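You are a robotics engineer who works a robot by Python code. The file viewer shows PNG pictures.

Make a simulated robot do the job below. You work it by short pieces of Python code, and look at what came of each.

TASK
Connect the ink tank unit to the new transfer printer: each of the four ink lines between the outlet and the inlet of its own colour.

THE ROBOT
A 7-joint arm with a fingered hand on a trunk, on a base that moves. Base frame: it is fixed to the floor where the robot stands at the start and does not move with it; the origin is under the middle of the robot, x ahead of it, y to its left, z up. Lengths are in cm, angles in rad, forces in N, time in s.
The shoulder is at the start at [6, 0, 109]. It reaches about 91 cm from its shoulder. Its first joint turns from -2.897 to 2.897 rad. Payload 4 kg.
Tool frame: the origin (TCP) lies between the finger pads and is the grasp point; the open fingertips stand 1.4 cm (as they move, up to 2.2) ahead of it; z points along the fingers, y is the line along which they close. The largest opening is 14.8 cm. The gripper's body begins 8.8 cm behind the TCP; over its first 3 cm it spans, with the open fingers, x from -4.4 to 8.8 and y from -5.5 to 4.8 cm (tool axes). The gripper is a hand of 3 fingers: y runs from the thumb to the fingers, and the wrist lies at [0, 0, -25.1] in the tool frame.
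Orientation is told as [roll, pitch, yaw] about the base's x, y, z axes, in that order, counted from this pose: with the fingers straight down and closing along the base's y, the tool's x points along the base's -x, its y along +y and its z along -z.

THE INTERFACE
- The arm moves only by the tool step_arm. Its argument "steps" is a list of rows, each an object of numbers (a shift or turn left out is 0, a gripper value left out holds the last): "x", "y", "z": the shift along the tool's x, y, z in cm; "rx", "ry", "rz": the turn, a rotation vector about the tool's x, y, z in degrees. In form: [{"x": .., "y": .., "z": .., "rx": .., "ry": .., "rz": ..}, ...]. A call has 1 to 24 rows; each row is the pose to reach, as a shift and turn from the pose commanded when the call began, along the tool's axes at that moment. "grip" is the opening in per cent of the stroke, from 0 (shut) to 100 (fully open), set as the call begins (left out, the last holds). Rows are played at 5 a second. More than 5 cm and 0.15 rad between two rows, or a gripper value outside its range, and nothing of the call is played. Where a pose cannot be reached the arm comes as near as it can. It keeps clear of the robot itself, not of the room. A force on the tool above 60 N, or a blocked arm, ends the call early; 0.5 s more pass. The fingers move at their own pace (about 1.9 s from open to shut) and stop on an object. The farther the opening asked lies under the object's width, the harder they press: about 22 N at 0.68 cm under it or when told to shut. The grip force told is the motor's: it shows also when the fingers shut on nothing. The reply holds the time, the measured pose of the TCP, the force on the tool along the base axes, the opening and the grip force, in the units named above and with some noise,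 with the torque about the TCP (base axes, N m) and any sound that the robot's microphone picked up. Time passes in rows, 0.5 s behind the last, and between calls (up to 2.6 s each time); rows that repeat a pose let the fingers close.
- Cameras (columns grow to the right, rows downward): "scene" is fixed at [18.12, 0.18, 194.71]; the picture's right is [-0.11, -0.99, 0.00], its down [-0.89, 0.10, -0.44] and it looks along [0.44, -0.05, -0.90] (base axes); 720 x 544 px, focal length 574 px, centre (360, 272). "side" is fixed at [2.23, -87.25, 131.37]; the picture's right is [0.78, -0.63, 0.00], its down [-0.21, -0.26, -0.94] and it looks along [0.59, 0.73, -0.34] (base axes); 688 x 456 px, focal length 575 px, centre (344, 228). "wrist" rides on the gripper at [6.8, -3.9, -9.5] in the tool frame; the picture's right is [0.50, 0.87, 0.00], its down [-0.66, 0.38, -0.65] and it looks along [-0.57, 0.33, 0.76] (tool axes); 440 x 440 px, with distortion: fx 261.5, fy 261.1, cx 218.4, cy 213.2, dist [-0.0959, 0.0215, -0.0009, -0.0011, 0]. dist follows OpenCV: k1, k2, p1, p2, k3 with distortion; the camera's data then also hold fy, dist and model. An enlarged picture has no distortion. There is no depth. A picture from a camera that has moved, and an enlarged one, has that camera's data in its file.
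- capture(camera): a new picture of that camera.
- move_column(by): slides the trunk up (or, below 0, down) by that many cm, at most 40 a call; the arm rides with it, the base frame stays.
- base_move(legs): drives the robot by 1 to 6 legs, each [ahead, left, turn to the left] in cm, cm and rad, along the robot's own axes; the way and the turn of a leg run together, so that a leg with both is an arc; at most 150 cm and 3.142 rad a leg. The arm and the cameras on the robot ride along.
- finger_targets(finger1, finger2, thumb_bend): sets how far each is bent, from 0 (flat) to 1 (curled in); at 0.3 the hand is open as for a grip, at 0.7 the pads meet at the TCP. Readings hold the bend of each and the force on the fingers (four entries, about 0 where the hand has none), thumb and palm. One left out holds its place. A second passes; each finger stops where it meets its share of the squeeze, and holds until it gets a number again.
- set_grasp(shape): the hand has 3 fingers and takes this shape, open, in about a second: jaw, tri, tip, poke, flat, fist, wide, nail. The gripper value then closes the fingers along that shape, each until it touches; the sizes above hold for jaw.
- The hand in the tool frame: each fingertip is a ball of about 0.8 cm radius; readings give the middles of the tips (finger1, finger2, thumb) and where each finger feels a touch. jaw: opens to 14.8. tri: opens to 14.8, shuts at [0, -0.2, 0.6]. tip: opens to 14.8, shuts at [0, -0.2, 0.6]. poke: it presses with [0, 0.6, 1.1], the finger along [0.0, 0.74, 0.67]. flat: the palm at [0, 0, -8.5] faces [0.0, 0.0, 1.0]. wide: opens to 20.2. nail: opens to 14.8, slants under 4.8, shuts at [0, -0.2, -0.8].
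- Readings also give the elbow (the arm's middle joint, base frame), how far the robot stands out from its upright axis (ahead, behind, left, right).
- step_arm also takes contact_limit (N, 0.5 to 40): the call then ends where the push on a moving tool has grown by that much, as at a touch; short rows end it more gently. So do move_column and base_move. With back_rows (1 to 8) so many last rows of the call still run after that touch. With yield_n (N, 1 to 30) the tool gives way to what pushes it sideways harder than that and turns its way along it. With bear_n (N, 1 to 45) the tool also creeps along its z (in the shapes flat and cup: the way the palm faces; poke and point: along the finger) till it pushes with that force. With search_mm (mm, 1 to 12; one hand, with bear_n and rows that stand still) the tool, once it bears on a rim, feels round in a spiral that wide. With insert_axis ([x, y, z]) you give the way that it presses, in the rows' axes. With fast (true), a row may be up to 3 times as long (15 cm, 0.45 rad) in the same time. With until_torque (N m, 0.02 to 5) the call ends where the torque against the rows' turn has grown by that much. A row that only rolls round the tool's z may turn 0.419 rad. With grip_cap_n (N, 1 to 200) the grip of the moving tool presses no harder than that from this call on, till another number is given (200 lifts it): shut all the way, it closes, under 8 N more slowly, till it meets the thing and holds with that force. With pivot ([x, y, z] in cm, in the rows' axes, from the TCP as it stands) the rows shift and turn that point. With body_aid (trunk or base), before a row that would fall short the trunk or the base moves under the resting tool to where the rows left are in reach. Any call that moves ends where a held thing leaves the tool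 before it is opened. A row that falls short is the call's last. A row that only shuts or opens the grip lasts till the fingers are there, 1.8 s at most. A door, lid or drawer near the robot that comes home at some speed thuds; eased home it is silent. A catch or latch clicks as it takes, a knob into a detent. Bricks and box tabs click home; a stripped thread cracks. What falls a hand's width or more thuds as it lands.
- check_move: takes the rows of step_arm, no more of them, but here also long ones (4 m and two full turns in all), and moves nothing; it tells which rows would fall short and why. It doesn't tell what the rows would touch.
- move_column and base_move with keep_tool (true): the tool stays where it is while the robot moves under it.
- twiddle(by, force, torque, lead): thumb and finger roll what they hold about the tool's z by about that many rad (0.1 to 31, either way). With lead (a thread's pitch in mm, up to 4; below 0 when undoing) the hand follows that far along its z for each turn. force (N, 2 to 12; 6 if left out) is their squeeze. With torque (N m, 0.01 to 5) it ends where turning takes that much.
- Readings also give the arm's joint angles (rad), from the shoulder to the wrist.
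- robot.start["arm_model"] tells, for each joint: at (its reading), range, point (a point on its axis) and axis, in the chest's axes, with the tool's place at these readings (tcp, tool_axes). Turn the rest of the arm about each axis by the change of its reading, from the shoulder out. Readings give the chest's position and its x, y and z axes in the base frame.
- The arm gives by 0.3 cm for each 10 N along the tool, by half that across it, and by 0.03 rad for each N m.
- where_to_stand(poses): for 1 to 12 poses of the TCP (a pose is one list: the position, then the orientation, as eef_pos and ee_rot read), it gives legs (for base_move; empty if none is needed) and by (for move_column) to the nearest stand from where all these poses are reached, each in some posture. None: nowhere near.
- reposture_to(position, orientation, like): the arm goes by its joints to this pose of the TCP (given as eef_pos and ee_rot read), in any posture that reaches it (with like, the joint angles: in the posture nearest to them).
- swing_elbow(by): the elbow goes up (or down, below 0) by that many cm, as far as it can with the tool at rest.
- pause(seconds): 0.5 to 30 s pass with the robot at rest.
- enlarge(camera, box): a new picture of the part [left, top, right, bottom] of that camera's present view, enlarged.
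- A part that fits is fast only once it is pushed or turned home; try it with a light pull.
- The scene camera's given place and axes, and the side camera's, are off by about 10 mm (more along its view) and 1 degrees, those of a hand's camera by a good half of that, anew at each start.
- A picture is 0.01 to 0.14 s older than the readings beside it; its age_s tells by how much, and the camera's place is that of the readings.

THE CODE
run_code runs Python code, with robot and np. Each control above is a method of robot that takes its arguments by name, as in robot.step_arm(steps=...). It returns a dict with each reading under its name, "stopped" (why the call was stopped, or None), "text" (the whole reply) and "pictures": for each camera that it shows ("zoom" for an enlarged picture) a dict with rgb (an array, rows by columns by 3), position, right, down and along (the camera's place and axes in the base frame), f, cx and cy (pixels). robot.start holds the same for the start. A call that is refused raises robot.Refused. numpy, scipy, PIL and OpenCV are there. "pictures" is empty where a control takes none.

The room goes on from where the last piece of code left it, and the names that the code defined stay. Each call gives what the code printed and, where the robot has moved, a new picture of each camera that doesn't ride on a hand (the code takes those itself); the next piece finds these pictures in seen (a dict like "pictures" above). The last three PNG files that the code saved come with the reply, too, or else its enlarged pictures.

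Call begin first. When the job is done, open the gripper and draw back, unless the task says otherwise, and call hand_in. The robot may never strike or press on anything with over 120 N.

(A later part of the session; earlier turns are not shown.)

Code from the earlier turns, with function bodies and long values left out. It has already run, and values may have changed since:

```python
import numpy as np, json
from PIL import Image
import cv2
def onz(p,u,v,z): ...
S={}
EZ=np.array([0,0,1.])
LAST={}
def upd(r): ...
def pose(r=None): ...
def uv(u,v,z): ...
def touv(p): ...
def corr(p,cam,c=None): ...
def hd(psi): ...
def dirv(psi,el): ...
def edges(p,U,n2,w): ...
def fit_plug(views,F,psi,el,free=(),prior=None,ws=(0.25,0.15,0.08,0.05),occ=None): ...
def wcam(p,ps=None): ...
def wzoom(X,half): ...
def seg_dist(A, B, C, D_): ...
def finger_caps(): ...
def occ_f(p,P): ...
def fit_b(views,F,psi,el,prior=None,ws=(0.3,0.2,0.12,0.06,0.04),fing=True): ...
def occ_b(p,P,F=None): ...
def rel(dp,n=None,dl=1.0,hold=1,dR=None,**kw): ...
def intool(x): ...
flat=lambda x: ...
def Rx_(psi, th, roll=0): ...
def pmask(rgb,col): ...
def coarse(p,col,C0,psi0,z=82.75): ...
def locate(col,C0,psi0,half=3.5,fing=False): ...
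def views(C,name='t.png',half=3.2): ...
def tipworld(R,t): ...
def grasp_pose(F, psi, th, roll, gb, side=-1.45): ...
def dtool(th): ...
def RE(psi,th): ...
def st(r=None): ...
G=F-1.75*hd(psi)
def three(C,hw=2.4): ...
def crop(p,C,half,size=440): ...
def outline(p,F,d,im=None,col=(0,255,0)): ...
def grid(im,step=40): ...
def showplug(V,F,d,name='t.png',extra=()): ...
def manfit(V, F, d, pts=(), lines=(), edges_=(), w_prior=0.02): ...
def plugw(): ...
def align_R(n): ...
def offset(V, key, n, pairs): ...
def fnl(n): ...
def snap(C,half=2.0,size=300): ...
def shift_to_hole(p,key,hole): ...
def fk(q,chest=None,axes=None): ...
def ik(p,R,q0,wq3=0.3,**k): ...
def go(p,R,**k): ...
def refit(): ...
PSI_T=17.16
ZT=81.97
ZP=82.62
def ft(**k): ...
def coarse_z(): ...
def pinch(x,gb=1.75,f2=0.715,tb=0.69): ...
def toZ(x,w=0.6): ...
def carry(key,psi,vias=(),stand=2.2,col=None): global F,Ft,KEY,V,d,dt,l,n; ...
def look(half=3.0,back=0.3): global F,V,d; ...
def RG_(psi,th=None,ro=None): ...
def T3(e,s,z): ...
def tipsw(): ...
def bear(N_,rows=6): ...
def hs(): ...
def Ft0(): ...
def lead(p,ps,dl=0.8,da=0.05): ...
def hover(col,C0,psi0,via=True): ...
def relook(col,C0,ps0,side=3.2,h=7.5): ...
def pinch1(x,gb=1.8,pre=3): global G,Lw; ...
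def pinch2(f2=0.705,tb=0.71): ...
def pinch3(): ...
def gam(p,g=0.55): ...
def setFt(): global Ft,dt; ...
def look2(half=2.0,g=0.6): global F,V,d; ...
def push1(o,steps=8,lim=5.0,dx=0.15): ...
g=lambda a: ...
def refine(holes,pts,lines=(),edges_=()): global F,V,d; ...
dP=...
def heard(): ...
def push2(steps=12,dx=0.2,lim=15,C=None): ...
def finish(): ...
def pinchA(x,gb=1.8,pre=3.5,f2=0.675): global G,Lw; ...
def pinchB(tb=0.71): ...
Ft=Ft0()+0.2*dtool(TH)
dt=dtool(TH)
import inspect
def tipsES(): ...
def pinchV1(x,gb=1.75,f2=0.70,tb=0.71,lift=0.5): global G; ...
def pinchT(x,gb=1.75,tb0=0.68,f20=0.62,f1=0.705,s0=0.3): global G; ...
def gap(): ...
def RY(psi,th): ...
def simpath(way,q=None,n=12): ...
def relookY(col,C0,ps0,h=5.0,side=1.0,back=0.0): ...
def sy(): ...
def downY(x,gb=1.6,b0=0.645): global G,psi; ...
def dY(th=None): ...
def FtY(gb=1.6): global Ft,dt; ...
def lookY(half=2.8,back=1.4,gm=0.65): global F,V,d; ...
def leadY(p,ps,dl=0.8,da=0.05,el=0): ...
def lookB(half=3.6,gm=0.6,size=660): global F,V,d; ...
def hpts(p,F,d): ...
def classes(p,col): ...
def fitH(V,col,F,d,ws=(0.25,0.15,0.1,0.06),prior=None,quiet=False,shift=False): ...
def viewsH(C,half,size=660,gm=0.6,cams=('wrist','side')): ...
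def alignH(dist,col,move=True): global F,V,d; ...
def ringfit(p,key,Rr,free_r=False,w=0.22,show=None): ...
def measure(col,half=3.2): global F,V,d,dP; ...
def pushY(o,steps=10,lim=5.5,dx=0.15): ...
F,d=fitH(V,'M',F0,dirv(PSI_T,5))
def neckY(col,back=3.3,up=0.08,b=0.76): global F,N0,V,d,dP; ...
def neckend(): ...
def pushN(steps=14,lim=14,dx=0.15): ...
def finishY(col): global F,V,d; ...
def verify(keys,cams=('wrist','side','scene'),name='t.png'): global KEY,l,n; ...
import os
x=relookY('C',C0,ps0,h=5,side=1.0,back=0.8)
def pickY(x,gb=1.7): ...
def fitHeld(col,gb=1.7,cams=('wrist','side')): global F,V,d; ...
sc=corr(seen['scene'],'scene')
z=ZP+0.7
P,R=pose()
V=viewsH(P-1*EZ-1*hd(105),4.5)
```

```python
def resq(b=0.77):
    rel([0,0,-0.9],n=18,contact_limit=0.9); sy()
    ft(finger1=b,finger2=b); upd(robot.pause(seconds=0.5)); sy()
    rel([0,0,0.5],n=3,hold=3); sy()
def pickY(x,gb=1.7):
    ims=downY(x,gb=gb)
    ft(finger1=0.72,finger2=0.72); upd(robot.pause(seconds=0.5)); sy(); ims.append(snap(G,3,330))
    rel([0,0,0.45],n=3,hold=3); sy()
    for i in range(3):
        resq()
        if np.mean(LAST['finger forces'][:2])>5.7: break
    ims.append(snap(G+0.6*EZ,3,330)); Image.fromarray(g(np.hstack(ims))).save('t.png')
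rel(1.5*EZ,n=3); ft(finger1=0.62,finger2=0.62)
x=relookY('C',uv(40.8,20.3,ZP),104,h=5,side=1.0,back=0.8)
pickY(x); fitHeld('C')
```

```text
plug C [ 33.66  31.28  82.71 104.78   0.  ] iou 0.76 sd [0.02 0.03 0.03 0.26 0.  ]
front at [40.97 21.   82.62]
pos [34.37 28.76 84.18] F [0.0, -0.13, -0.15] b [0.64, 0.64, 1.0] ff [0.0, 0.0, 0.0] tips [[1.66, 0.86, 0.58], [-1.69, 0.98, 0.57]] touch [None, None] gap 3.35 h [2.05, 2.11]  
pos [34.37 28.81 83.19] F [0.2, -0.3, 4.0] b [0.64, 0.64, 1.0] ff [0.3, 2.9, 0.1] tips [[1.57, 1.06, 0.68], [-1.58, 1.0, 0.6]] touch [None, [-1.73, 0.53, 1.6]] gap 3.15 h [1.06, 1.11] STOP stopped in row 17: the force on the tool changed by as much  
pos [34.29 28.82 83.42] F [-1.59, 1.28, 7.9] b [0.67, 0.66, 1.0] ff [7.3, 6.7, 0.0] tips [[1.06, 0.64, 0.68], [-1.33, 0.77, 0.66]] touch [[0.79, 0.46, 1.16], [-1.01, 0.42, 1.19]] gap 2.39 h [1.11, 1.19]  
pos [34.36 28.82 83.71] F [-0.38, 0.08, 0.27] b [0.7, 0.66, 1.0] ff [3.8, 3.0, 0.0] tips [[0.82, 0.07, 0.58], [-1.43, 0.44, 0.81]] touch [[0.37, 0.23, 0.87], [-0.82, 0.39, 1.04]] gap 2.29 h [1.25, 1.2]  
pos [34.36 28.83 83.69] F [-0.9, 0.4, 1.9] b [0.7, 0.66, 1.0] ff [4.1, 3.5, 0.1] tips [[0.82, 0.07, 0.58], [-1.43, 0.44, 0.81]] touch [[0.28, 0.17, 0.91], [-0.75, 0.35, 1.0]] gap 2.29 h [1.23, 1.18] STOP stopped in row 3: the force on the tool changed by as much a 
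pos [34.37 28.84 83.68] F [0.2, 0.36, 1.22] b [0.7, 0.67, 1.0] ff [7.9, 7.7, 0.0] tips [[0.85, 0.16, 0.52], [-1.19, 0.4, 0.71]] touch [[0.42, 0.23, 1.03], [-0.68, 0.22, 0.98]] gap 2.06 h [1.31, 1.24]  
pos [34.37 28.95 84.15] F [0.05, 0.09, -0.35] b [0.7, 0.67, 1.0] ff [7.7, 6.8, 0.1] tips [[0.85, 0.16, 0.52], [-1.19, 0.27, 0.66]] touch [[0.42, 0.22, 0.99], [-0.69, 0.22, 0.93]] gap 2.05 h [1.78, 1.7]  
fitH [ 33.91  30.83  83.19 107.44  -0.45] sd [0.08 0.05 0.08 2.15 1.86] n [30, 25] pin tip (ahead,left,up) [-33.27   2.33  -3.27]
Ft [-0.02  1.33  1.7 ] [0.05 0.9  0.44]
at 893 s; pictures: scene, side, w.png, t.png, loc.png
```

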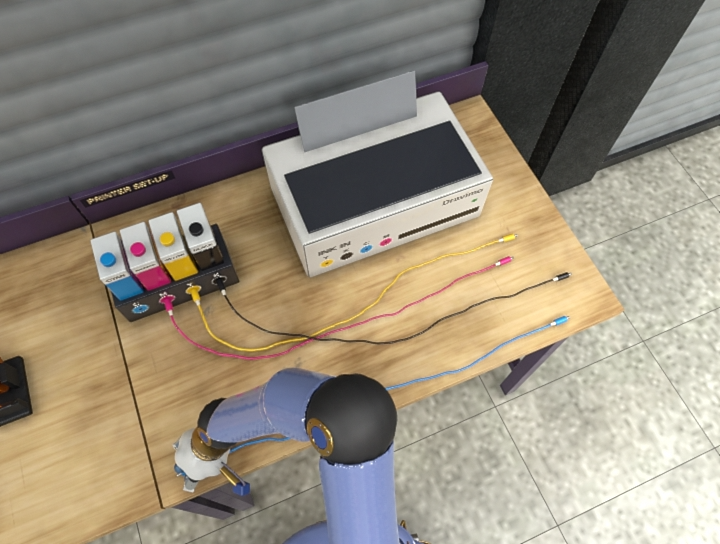

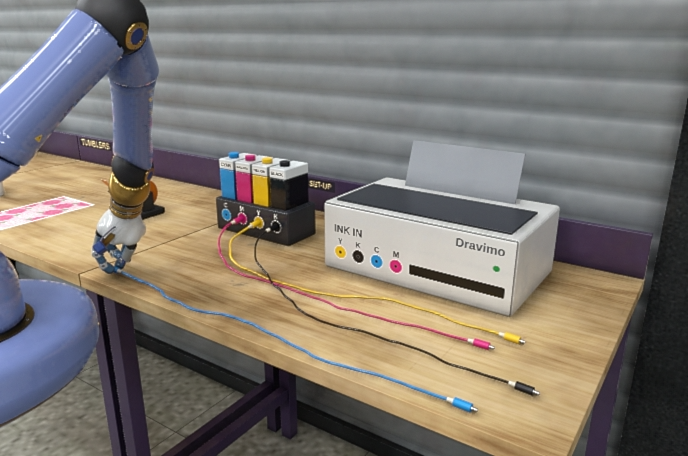

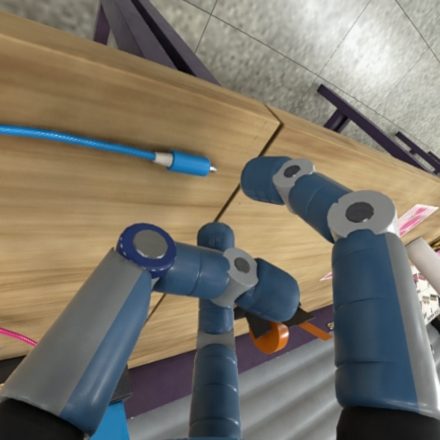

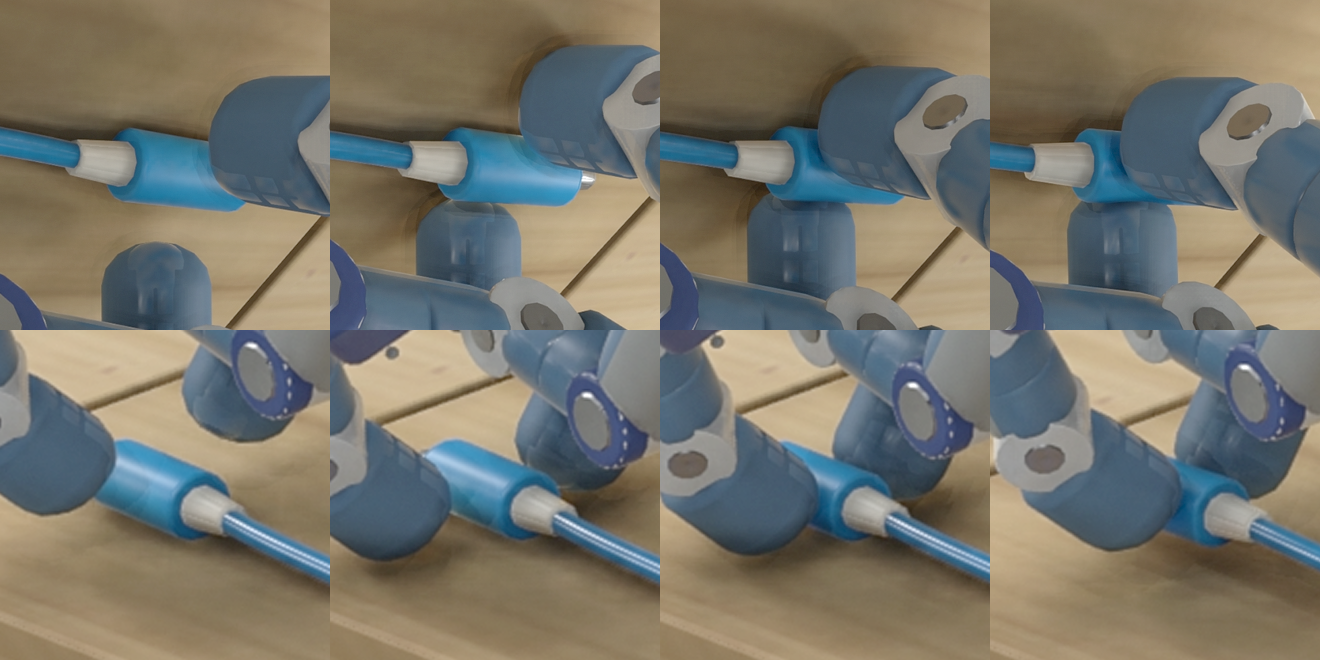

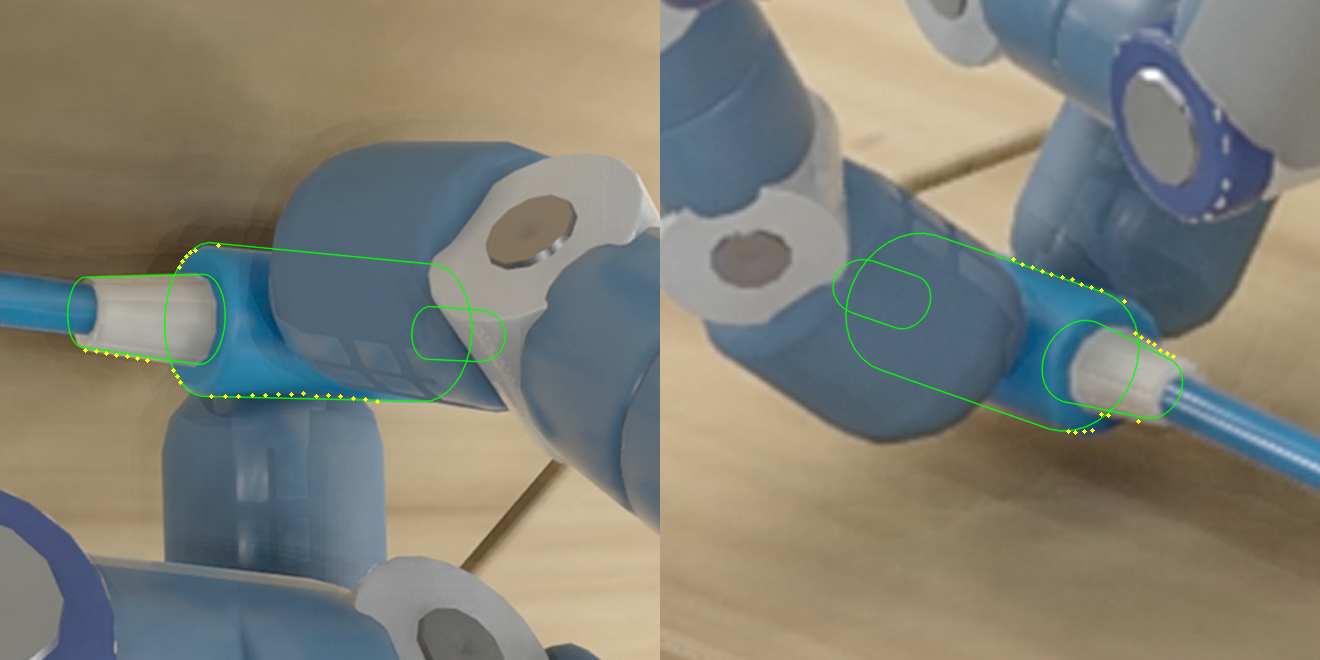

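```python
FtY(1.6); Ft=Ft-0.15*dY()[1]
z=ZP+0.6
for u_,v_,ps in [(42.5,27,100),(46,34,85),(55,33,55),(63,27,25),(69,20.3,17)]:
    leadY(uv(u_,v_,z),ps,dl=0.6); print(LAST['joint angles'])
```

```text
pos [33.81 35.37 84.28] F [0.9, 0.6, -0.3] b [0.7, 0.68, 1.0] ff [7.6, 6.8, 0.0] tips [[0.85, 0.16, 0.52], [-1.19, 0.27, 0.66]] touch [[0.37, 0.17, 0.97], [-0.72, 0.18, 0.83]] gap 2.05 h [1.91, 1.82]  
[-0.147, 0.714, 0.661, 2.115, -0.141, 0.223, -0.972]
pos [34.69 43.2  84.2 ] F [0.1, -0.4, 0.3] b [0.7, 0.68, 1.0] ff [7.6, 6.8, 0.1] tips [[0.85, 0.16, 0.52], [-1.19, 0.27, 0.66]] touch [[0.36, 0.25, 0.81], [-0.7, 0.24, 0.92]] gap 2.05 h [1.83, 1.75]  
[-0.522, 0.714, 0.426, 1.958, -0.019, 0.166, -0.665]
pos [42.63 45.22 84.12] F [-0.4, -0.1, -1.0] b [0.7, 0.68, 1.0] ff [7.5, 6.8, 0.0] tips [[0.85, 0.16, 0.52], [-1.19, 0.27, 0.66]] touch [[0.39, 0.2, 1.02], [-0.63, 0.17, 0.91]] gap 2.05 h [1.74, 1.67]  
[-0.869, 0.756, 0.007, 1.766, 0.166, 0.188, -0.248]
pos [51.27 42.29 84.28] F [0.3, -0.4, -0.6] b [0.7, 0.68, 1.0] ff [7.5, 6.7, 0.0] tips [[0.85, 0.16, 0.52], [-1.19, 0.27, 0.66]] touch [[0.47, 0.28, 1.05], [-0.66, 0.22, 0.93]] gap 2.05 h [1.91, 1.83]  
[-1.063, 0.88, -0.367, 1.562, 0.3, 0.344, 0.18]
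pos [58.86 37.93 84.19] F [-0.3, -0.1, 0.2] b [0.7, 0.68, 1.0] ff [7.6, 6.8, 0.0] tips [[0.85, 0.16, 0.52], [-1.19, 0.27, 0.66]] touch [[0.41, 0.15, 0.97], [-0.74, 0.14, 0.88]] gap 2.05 h [1.82, 1.73]  
[-0.929, 0.96, -0.391, 1.405, 0.318, 0.431, 0.204]
at 909 s; pictures: scene, side
```

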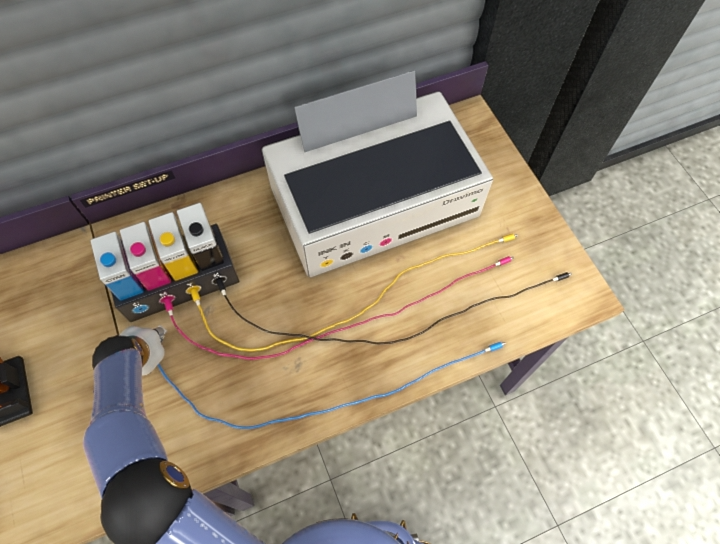

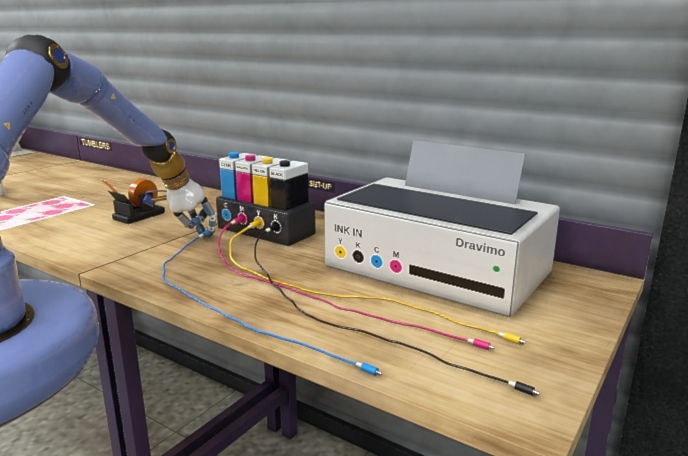

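```python
KEY='tC'; n=hd(PSI_T); l=np.cross(EZ,n)
leadY(S[KEY]-4.2*n-1.5*EZ,PSI_T,dl=0.5); leadY(S[KEY]-3.6*n,PSI_T,dl=0.5); upd(robot.pause(seconds=0.5))
F,d=plugw(); V=viewsH(F-1.2*d,3.2); F,d=fitH(V,'C',F,d,ws=(0.35,0.25,0.15,0.1,0.06))
os.replace('loc.png','t2.png')
alignH(0.7,'C'); setFt(); o=measure('C')
```

```text
pos [60.04 37.4  86.01] F [0.2, 0.7, -0.1] b [0.7, 0.68, 1.0] ff [7.5, 6.8, 0.1] tips [[0.85, 0.16, 0.52], [-1.19, 0.27, 0.66]] touch [[0.39, 0.26, 0.96], [-0.65, 0.17, 0.94]] gap 2.05 h [3.64, 3.56]  
pos [60.72 37.97 87.33] F [-0.5, -0.1, 0.1] b [0.7, 0.68, 1.0] ff [7.6, 6.8, 0.0] tips [[0.85, 0.16, 0.52], [-1.19, 0.27, 0.66]] touch [[0.37, 0.13, 1.05], [-0.68, 0.2, 0.88]] gap 2.05 h [4.96, 4.87]  
fitH [62.58 38.55 86.35 22.52  4.22] sd [0.02 0.02 0.02 0.51 0.37] n [20, 14] pin tip (ahead,left,up) [-2.7   0.44 -0.03]
pos [62.7  38.36 87.76] F [0.29, 0.18, 0.07] b [0.7, 0.68, 1.0] ff [7.4, 6.8, 0.1] tips [[0.85, 0.16, 0.52], [-1.19, 0.27, 0.66]] touch [[0.34, 0.22, 1.0], [-0.66, 0.16, 0.87]] gap 2.05 h [5.36, 5.28]  
fitH [64.64 38.65 86.61 16.21  0.68] sd [0.03 0.03 0.02 0.77 0.42] n [19, 15] pin tip (ahead,left,up) [-0.7  -0.17  0.16]
ring: too few
ring tC [ 0.   -0.01  0.  ] 25
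fitH [64.61 38.69 86.58 17.11  0.3 ] sd [0.03 0.03 0.02 0.67 0.38] n [19, 14] pin tip (ahead,left,up) [-0.71 -0.11  0.13]
at 915 s; pictures: scene, side, t2.png, loc.png
```

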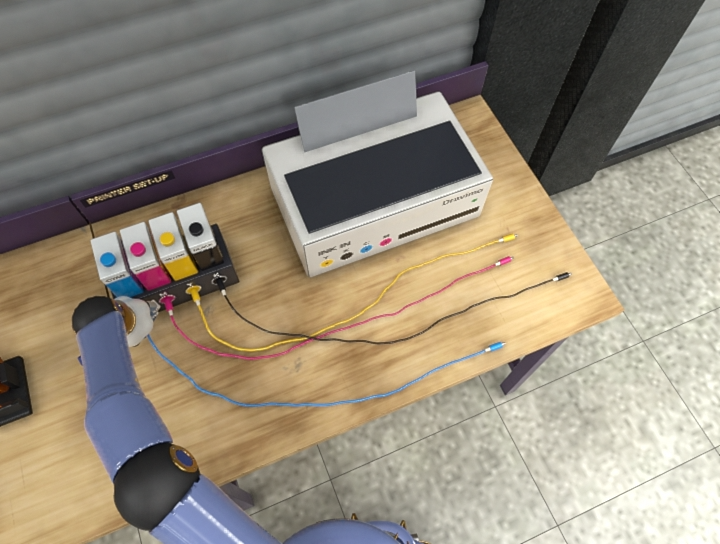

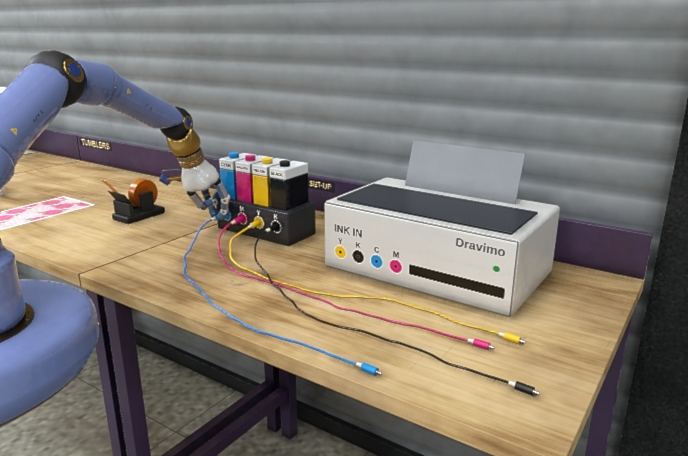

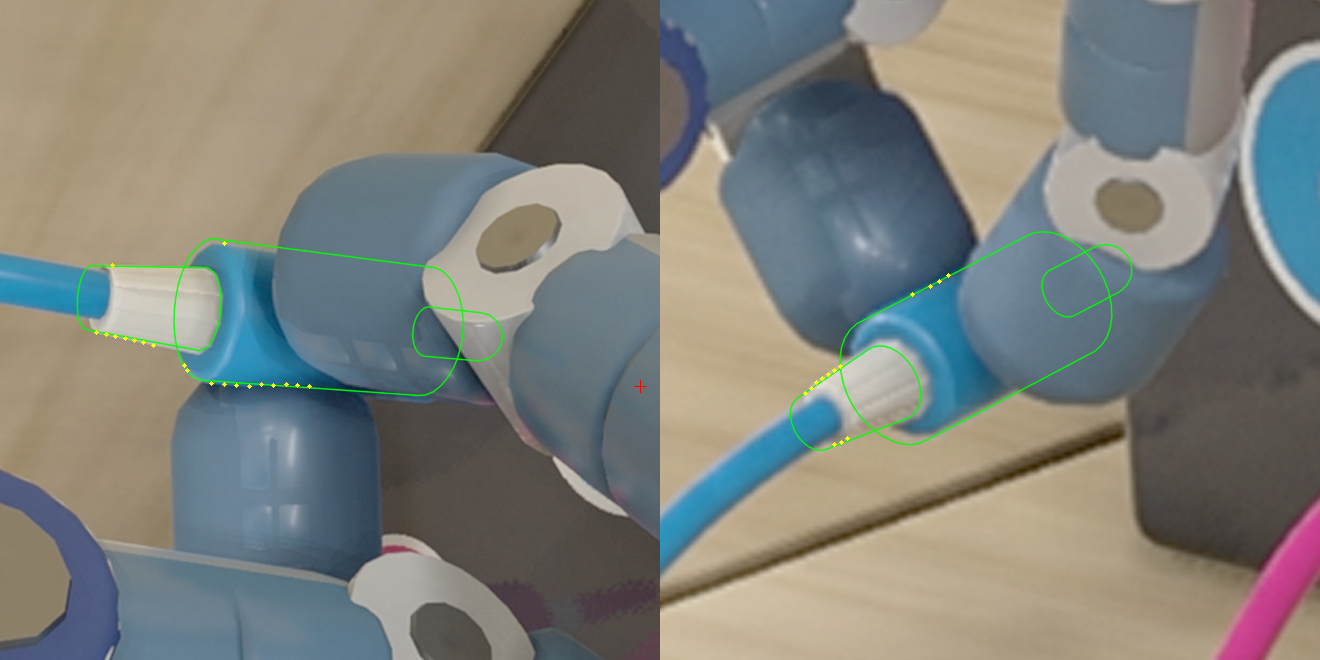

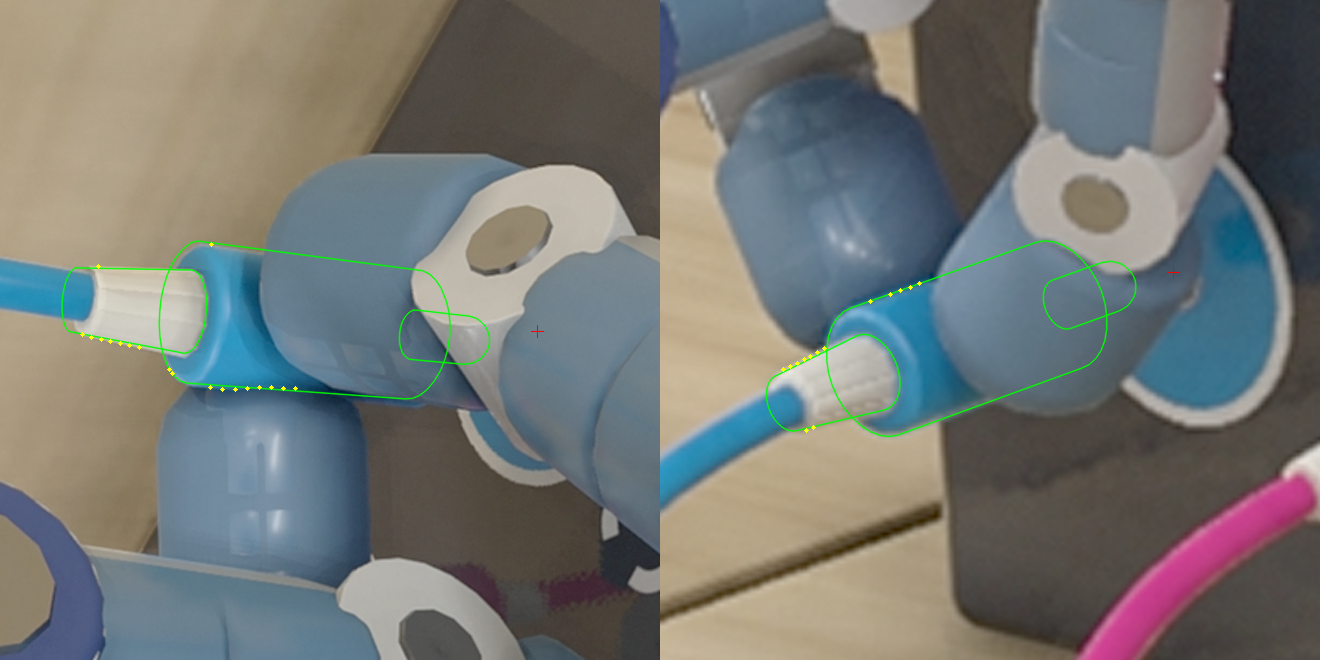

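```python
for i,pts in [(0,[(215,256),(190,262),(185,365),(230,378),(290,385),(480,430),(520,462),(330,260),(260,440),(200,420),(130,280),(130,330),(120,230)]),(1,[(200,322),(180,335),(230,420),(270,408),(260,300),(560,380),(600,250),(350,330),(200,270),(170,290),(180,370),(170,410),(180,450)])]:
    hsv=cv2.cvtColor(cv2.GaussianBlur(V[i]['raw'],(0,0),1),cv2.COLOR_RGB2HSV)
    print([(p,hsv[p[1],p[0]].tolist()) for p in pts])
```

```text
[((215, 256), [100, 198, 148]), ((190, 262), [100, 168, 108]), ((185, 365), [101, 196, 135]), ((230, 378), [101, 231, 151]), ((290, 385), [104, 238, 76]), ((480, 430), [101, 166, 80]), ((520, 462), [103, 158, 71]), ((330, 260), [103, 105, 95]), ((260, 440), [105, 83, 139]), ((200, 420), [104, 118, 104]), ((130, 280), [21, 53, 182]), ((130, 330), [23, 24, 180]), ((120, 230), [19, 92, 133])]
[((200, 322), [102, 210, 137]), ((180, 335), [103, 180, 123]), ((230, 420), [102, 202, 101]), ((270, 408), [100, 203, 84]), ((260, 300), [102, 235, 126]), ((560, 380), [101, 197, 96]), ((600, 250), [102, 237, 72]), ((350, 330), [104, 105, 92]), ((200, 270), [105, 115, 91]), ((170, 290), [105, 119, 92]), ((180, 370), [24, 22, 171]), ((170, 410), [17, 58, 131]), ((180, 450), [18, 94, 154])]
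at 915 s; pictures: none, as the robot has not moved
```

```python
def classes(p,col):
    rgb=p.get('raw',p['rgb']); hsv=cv2.cvtColor(cv2.GaussianBlur(rgb,(0,0),1),cv2.COLOR_RGB2HSV).astype(int); h,s,v=hsv[...,0],hsv[...,1],hsv[...,2]
    pm=pmask(rgb,col)
    if col=='C': pm=(h>=94)&(h<=107)&(s>145)&(v>45)
    if col=='M': pm=(h>=155)&(s>110)&(v>35)
    if col=='Y': pm=(h>=18)&(h<=32)&(s>160)&(v>45)
    if col=='K': pm=(v<48)&(s<110)
    return pm,(s<70)&(v>70)&~pm
o=measure('C')
```

```text
ring tC [0.01 0.08 0.  ] 14
ring tC [ 0.01 -0.01  0.  ] 44
fitH [64.6  38.72 86.63 16.4   1.99] sd [0.01 0.02 0.02 0.45 0.43] n [31, 20] pin tip (ahead,left,up) [-0.72 -0.09  0.21]
at 915 s; pictures: loc.png
```

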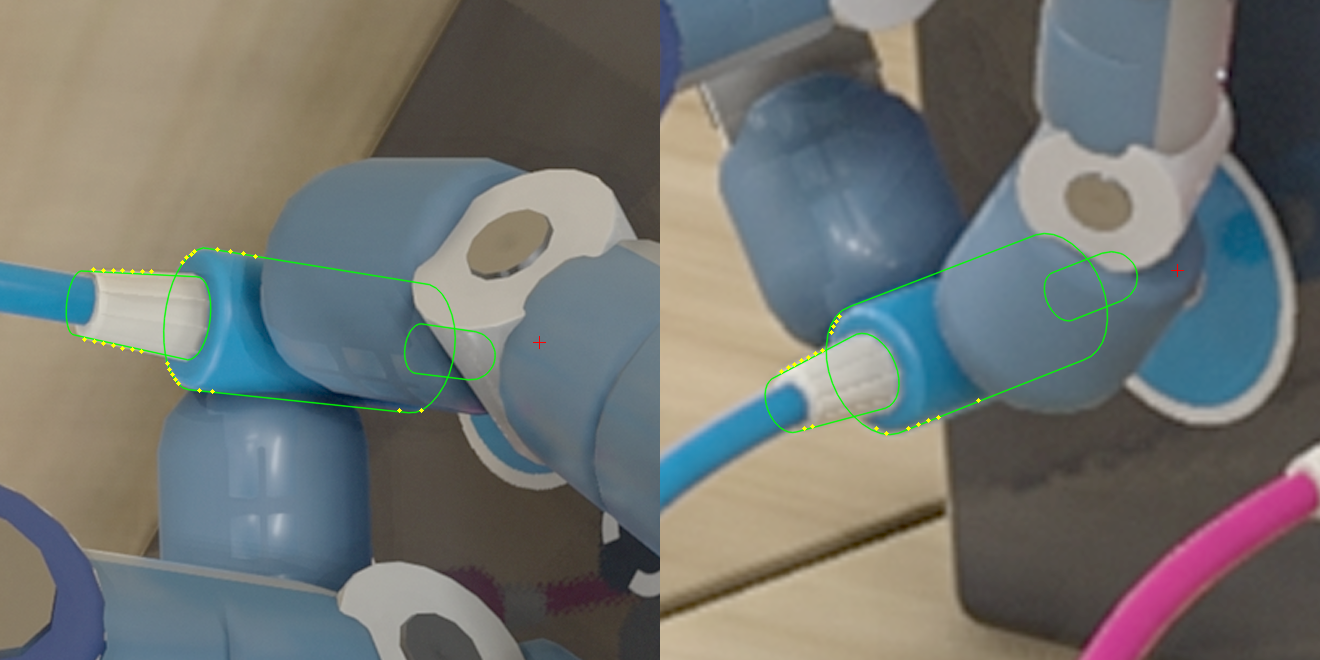

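```python
src=inspect.getsource(fitH)
src=src.replace("for p,(pm,wm) in zip(V,CL):","for p,(pm,wm) in zip(V,CL):\n            po=outmask(p,col,pm)").replace("~at(pm,o_)","~at(po,o_)")
def outmask(p,col,pm):
    if col!='C': return pm
    hsv=cv2.cvtColor(cv2.GaussianBlur(p.get('raw',p['rgb']),(0,0),1),cv2.COLOR_RGB2HSV).astype(int); return pm&(hsv[...,1]>185)&(hsv[...,2]>85)
FITH_SRC=src; exec(src)
o=measure('C'); o=measure('C')
```

```text
ring tC [0.01 0.08 0.  ] 14
ring tC [ 0.01 -0.01  0.  ] 44
fitH [64.62 38.69 86.58 15.67  0.94] sd [0.01 0.01 0.01 0.34 0.32] n [38, 26] pin tip (ahead,left,up) [-0.71 -0.14  0.14]
ring tC [0.01 0.08 0.  ] 14
ring tC [ 0.01 -0.01  0.  ] 44
fitH [64.62 38.69 86.58 15.78  0.94] sd [0.01 0.01 0.01 0.33 0.3 ] n [37, 28] pin tip (ahead,left,up) [-0.71 -0.13  0.14]
at 915 s; pictures: loc.png
```

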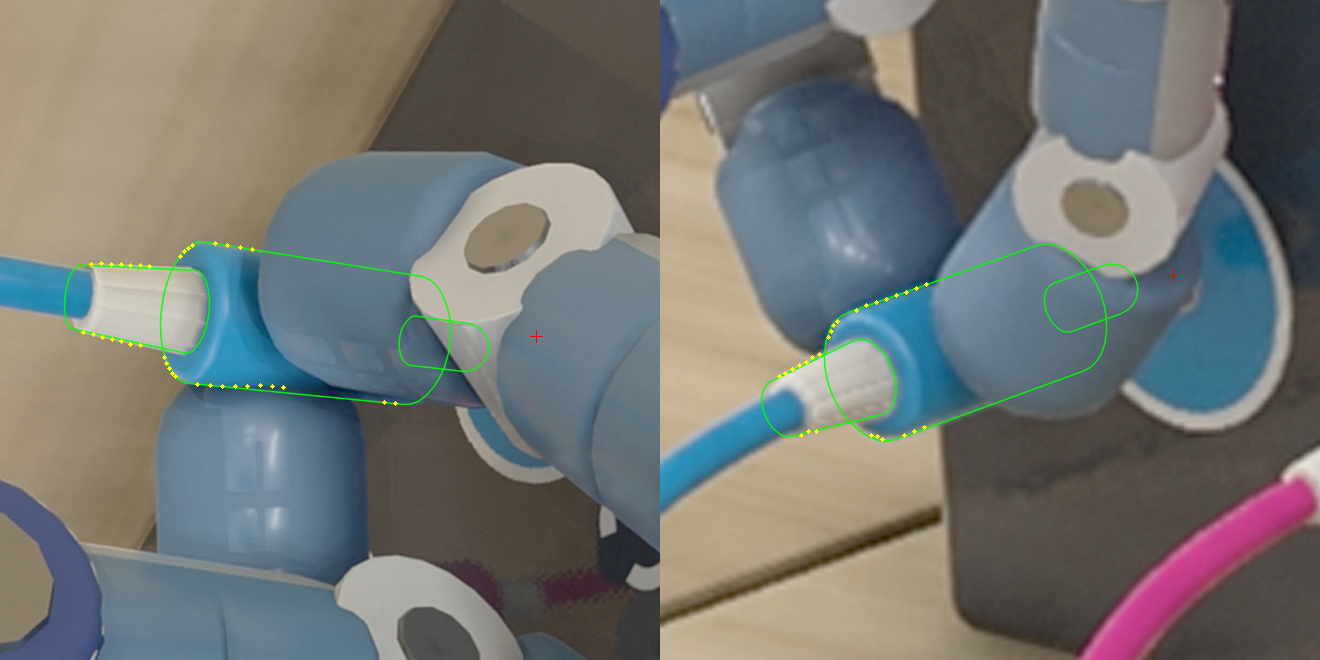

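```python
def correct(o,gap_=0.35):
    P,R=pose(); R2=align_R(n); tip=Ft+0.9*dt; p=P+R@tip-o[1]*l-o[2]*EZ+(-o[0]-gap_)*n
    go(p-R2@tip,R2,dl=0.3,da=0.03,contact_limit=3); upd(robot.pause(seconds=0.5)); sy()
def insertY(col,o,lim=5.8,steps=12):
    rel(-o[1]*l-o[2]*EZ+max(0,-o[0]-0.15)*n,n=3,hold=3,contact_limit=3); print(fnl(n)); o=measure(col)
    for i in range(steps):
        c=np.clip(o[1:],-.08,.08) if o[0]<0.1 else np.zeros(2)
        rel(0.15*n-c[0]*l-c[1]*EZ,n=2,hold=3,contact_limit=6); print(i,fnl(n),LAST['finger forces'][:2],LAST['stopped'] or ''); o=measure(col)
        if LAST['stopped'] or fnl(n)[0]<-lim or min(LAST['finger forces'][:2])<4 or (o[0]<0.06 and fnl(n)[0]<-3.8): break
    return o
correct(o); o=measure('C')
if max(abs(o[1:]))<0.15: o=insertY('C',o)
```

```text
pos [63.04 38.62 87.66] F [-0.01, 0.09, -0.49] b [0.7, 0.68, 1.0] ff [7.4, 6.7, 0.0] tips [[0.85, 0.16, 0.52], [-1.19, 0.27, 0.66]] touch [[0.36, 0.22, 1.01], [-0.8, 0.19, 0.88]] gap 2.05 h [5.25, 5.17]  
ring tC [0.05 0.06 0.  ] 10
ring tC [ 0.01 -0.01  0.  ] 38
fitH [64.93 38.93 86.42 16.87  0.04] sd [0.01 0.01 0.01 0.31 0.28] n [39, 23] pin tip (ahead,left,up) [-0.33  0.02 -0.03]
[-0.16  0.02 -0.04]
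ring tC [ 0. -0.  0.] 6
ring tC [ 0.01 -0.01  0.  ] 35
fitH [65.06 38.97 86.41 17.11  0.22] sd [0.01 0.01 0.01 0.28 0.25] n [38, 24] pin tip (ahead,left,up) [-0.2   0.03 -0.04]
0 [-1.15  0.55 -0.59] [7.5, 6.6] 
ring: too few
ring tC [ 0.01 -0.01  0.  ] 32
fitH [65.27 38.89 86.54 16.6  -1.6 ] sd [0.01 0.01 0.01 0.33 0.29] n [37, 27] pin tip (ahead,left,up) [-0.02 -0.12  0.06]
1 [-2.04 -0.05  0.14] [7.2, 6.6] 
ring: too few
ring tC [ 0.01 -0.01  0.  ] 31
fitH [65.02 38.98 86.49 15.82 -0.1 ] sd [0.01 0.02 0.01 0.41 0.32] n [33, 20] pin tip (ahead,left,up) [-0.24  0.02  0.03]
2 [-2.94 -0.06  0.37] [7.1, 6.8] 
ring tC [-0.01  0.08  0.  ] 7
ring tC [ 0.01 -0.01  0.  ] 30
fitH [65.34 39.06 86.43 15.65  1.73] sd [0.01 0.01 0.01 0.32 0.29] n [37, 23] pin tip (ahead,left,up) [ 0.1  0.  -0. ]
3 [-3.61  0.03  0.31] [7.1, 6.9] 
ring tC [-0.01  0.07  0.  ] 7
ring tC [ 0.01 -0.01  0.  ] 27
fitH [65.35 39.06 86.43 14.69  1.13] sd [0.01 0.01 0.01 0.33 0.3 ] n [38, 24] pin tip (ahead,left,up) [ 0.11 -0.02 -0.01]
4 [-4.42  0.23  0.53] [7.3, 7.0] 
ring tC [-0.08  0.07  0.  ] 8
ring tC [ 0.01 -0.01  0.  ] 25
fitH [65.4  39.08 86.43 15.28  1.26] sd [0.01 0.01 0.01 0.29 0.24] n [37, 25] pin tip (ahead,left,up) [ 0.16 -0.   -0.01]
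5 [-5.23  0.16  0.41] [7.6, 7.1] 
ring tC [-0.02  0.02  0.  ] 7
ring tC [ 0.   -0.01  0.  ] 23
fitH [65.4  39.07 86.42 13.45  1.59] sd [0.01 0.01 0.01 0.34 0.28] n [38, 24] pin tip (ahead,left,up) [ 0.16 -0.03 -0.01]
6 [-6.24  0.26  0.62] [7.9, 7.4] 
ring tC [ 0.02 -0.06 -0.  ] 7
ring tC [ 0.   -0.01 -0.  ] 22
fitH [65.47 39.12 86.43 12.85  1.41] sd [0.01 0.01 0.01 0.32 0.26] n [38, 22] pin tip (ahead,left,up) [ 0.23 -0.02 -0.  ]
at 926 s; pictures: scene, side, loc.png
```

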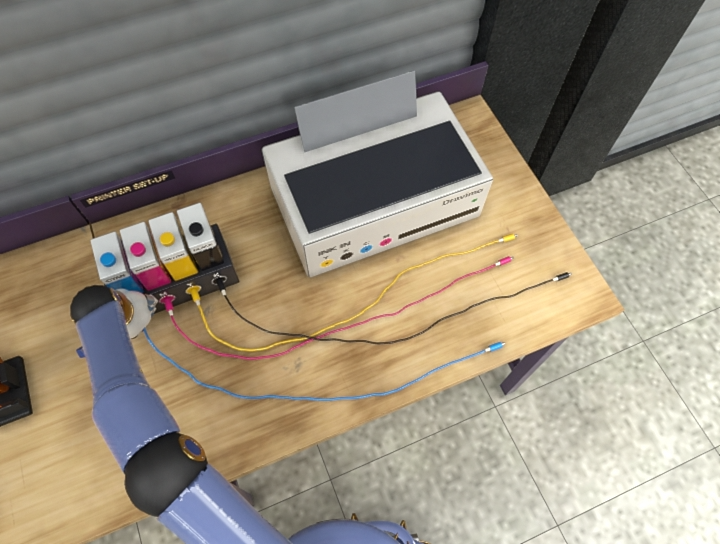

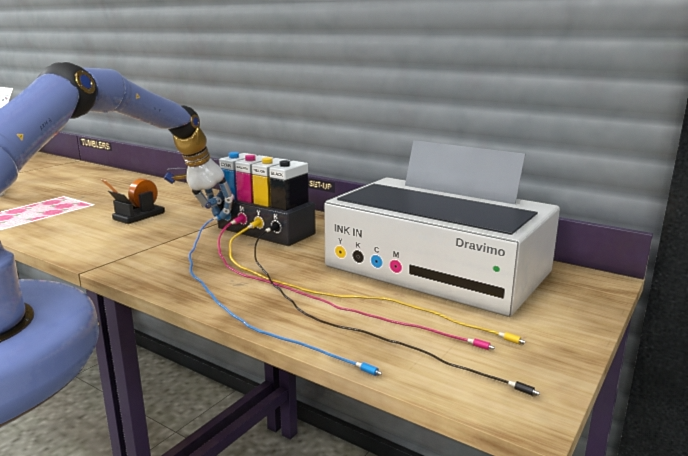

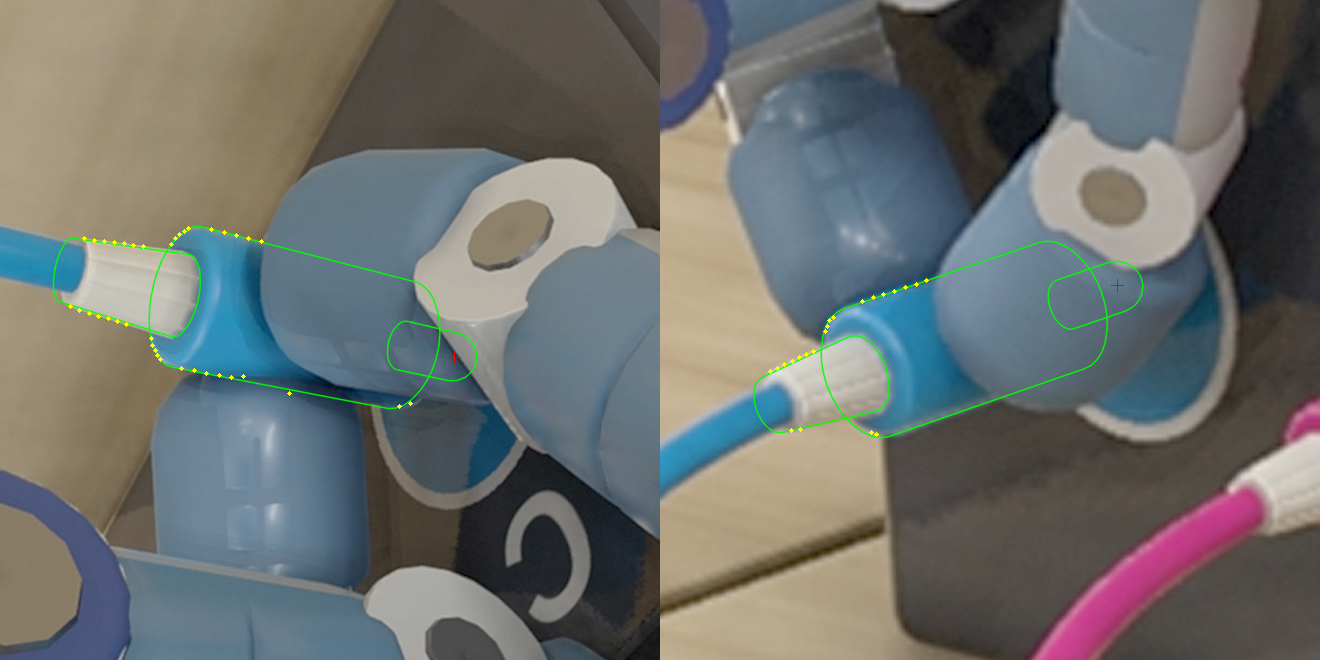

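```python
def straighten(k=1.0):
    Fw,dw=plugw(); e=1.9*(dw-n)*k; e-=(e@n)*n; print('straighten',np.array([e@l,e[2]])); rel(e,n=2,hold=3); print(fnl(n))
straighten(); o=measure('C')
for i in range(2):
    rel(0.15*n,n=2,hold=3,contact_limit=6); print(i,fnl(n),LAST['finger forces'][:2]); o=measure('C')
    if fnl(n)[0]<-7.2: break
def releaseY(col):
    global F,d,V
    for i in range(10):
        rel(-0.12*n,n=2,hold=2)
        if fnl(n)[0]>-1.5: break
    print(fnl(n)); ft(finger1=0.66,finger2=0.66); sy(); rel(-0.8*n+0.1*EZ,n=4,hold=2); sy()
    F0=S[KEY]-0.6*n; V=viewsH(F0-1.2*n,3.2); V=[ringfit(p,KEY,1.40)[0] for p in V]; F,d=fitH(V,col,F0,dirv(np.degrees(np.arctan2(n[1],n[0])),4))
releaseY('C')
```

```text
straighten [-0.14  0.05]
[-6.17  0.86  0.29]
ring tC [-0.06  0.06  0.  ] 10
ring tC [ 0.01 -0.01  0.  ] 20
fitH [65.52 39.09 86.43 16.18  1.11] sd [0.01 0.01 0.01 0.29 0.25] n [38, 23] pin tip (ahead,left,up) [ 0.28 -0.01 -0.01]
0 [-6.83  0.84  0.53] [8.6, 6.9]
ring tC [-0.07 -0.01  0.  ] 8
ring tC [ 0.01 -0.01  0.  ] 19
fitH [65.53 39.06 86.43 16.94  0.87] sd [0.01 0.01 0.01 0.29 0.24] n [38, 35] pin tip (ahead,left,up) [ 0.28 -0.03 -0.01]
1 [-7.46  0.84  0.32] [9.0, 7.4]
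ring tC [ 0.   -0.05  0.  ] 9
ring tC [ 0.01 -0.01 -0.  ] 21
fitH [65.54 39.11 86.44 15.29  0.64] sd [0.01 0.01 0.01 0.32 0.26] n [39, 27] pin tip (ahead,left,up) [ 0.3  -0.01 -0.01]
[-0.71  0.64 -0.18]
pos [63.99 38.64 87.47] F [-0.69, 0.08, 0.08] b [0.67, 0.66, 0.99] ff [1.8, 0.0, 0.1] tips [[1.11, 0.78, 0.64], [-1.39, 0.74, 0.59]] touch [[2.65, 2.36, -0.54], None] gap 2.50 h [5.16, 5.2]  
pos [63.34 38.47 87.78] F [-0.17, 0.46, 0.16] b [0.66, 0.66, 0.99] ff [0.0, 0.0, 0.0] tips [[1.31, 0.78, 0.55], [-1.39, 0.74, 0.59]] touch [None, None] gap 2.70 h [5.55, 5.51]  
ring tC [0.11 0.1  0.  ] 13
ring tC [ 0.01 -0.01  0.  ] 29
fitH [65.57 39.09 86.41 16.47  2.46] sd [0.01 0.01 0.01 0.24 0.21] n [50, 34] pin tip (ahead,left,up) [ 0.32 -0.02 -0.01]
at 937 s; pictures: scene, side, loc.png
```

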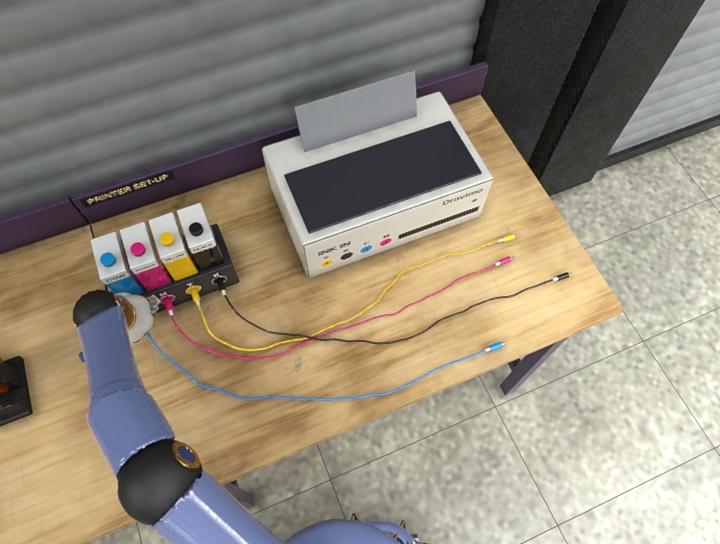

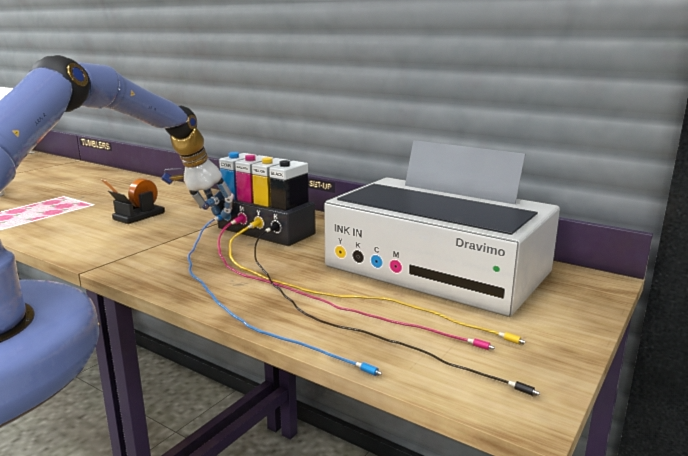

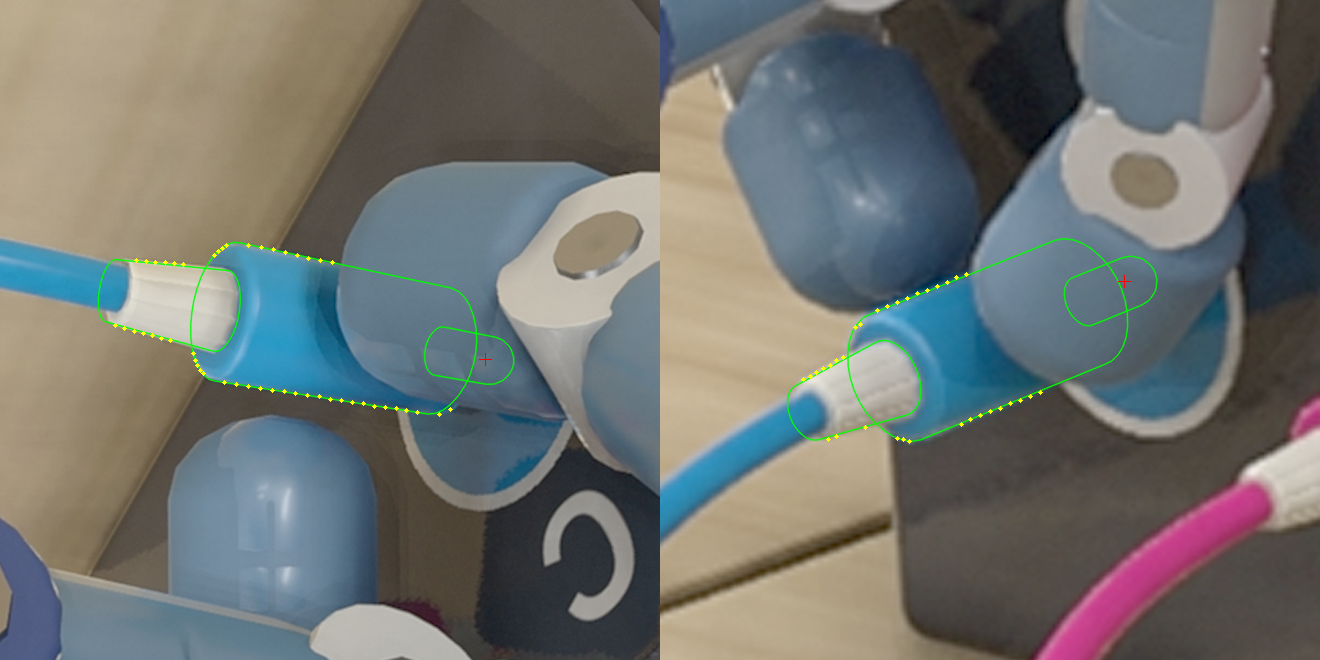

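```python
neckY('C',back=3.25,up=0.05); ft(finger1=0.77,finger2=0.77); upd(robot.pause(seconds=0.5)); sy(); print(fnl(n))
def touches():
    t=LAST.get('touch') or [None]*2; P,R=pose()
    for k in (0,1):
        if t[k] is not None: q=P+dP+R@np.array(t[k])-S[KEY]; print('touch',np.array([q@n,q@l,q[2]]))
def neckend(dep=0.45):
    V=viewsH(S[KEY]-2.4*n,2.6,size=520); V=[ringfit(p,KEY,1.40)[0] for p in V]; Fh=S[KEY]-(0.9-dep)*n; showplug(V,Fh,n,'t2.png',extra=[S[KEY]])
touches(); neckend(0.33)
```

```text
ring tC [ 0.01 -0.02  0.  ] 36
ring tC [ 0.01 -0.01  0.  ] 29
fitH [65.57 39.14 86.42 16.88  4.72] sd [0.01 0.01 0.01 0.24 0.22] n [49, 29] pin tip (ahead,left,up) [0.33 0.03 0.04]
err [ 0.02 -0.12  0.  ]
pos [62.15 37.94 86.68] F [0.13, 0.15, 0.36] b [0.65, 0.65, 0.99] ff [0.0, 0.1, 0.1] tips [[1.5, 0.9, 0.67], [-1.52, 0.78, 0.58]] touch [None, None] gap 3.02 h [4.49, 4.51]  
pos [62.19 37.95 86.69] F [2.38, 0.77, 0.39] b [0.71, 0.72, 1.0] ff [7.3, 7.6, 0.1] tips [[0.75, 0.19, 0.27], [-0.66, 0.15, 0.2]] touch [[0.31, 0.29, 0.58], [-0.29, 0.33, 0.65]] gap 1.41 h [4.56, 4.6]  
[2.5  0.03 0.39]
touch [-3.64  0.19 -0.15]
touch [-3.57 -0.41 -0.2 ]
ring tC [-0.03  0.1   0.  ] 26
ring tC [ 0.01 -0.01  0.  ] 33
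at 944 s; pictures: scene, side, loc.png, t2.png
```

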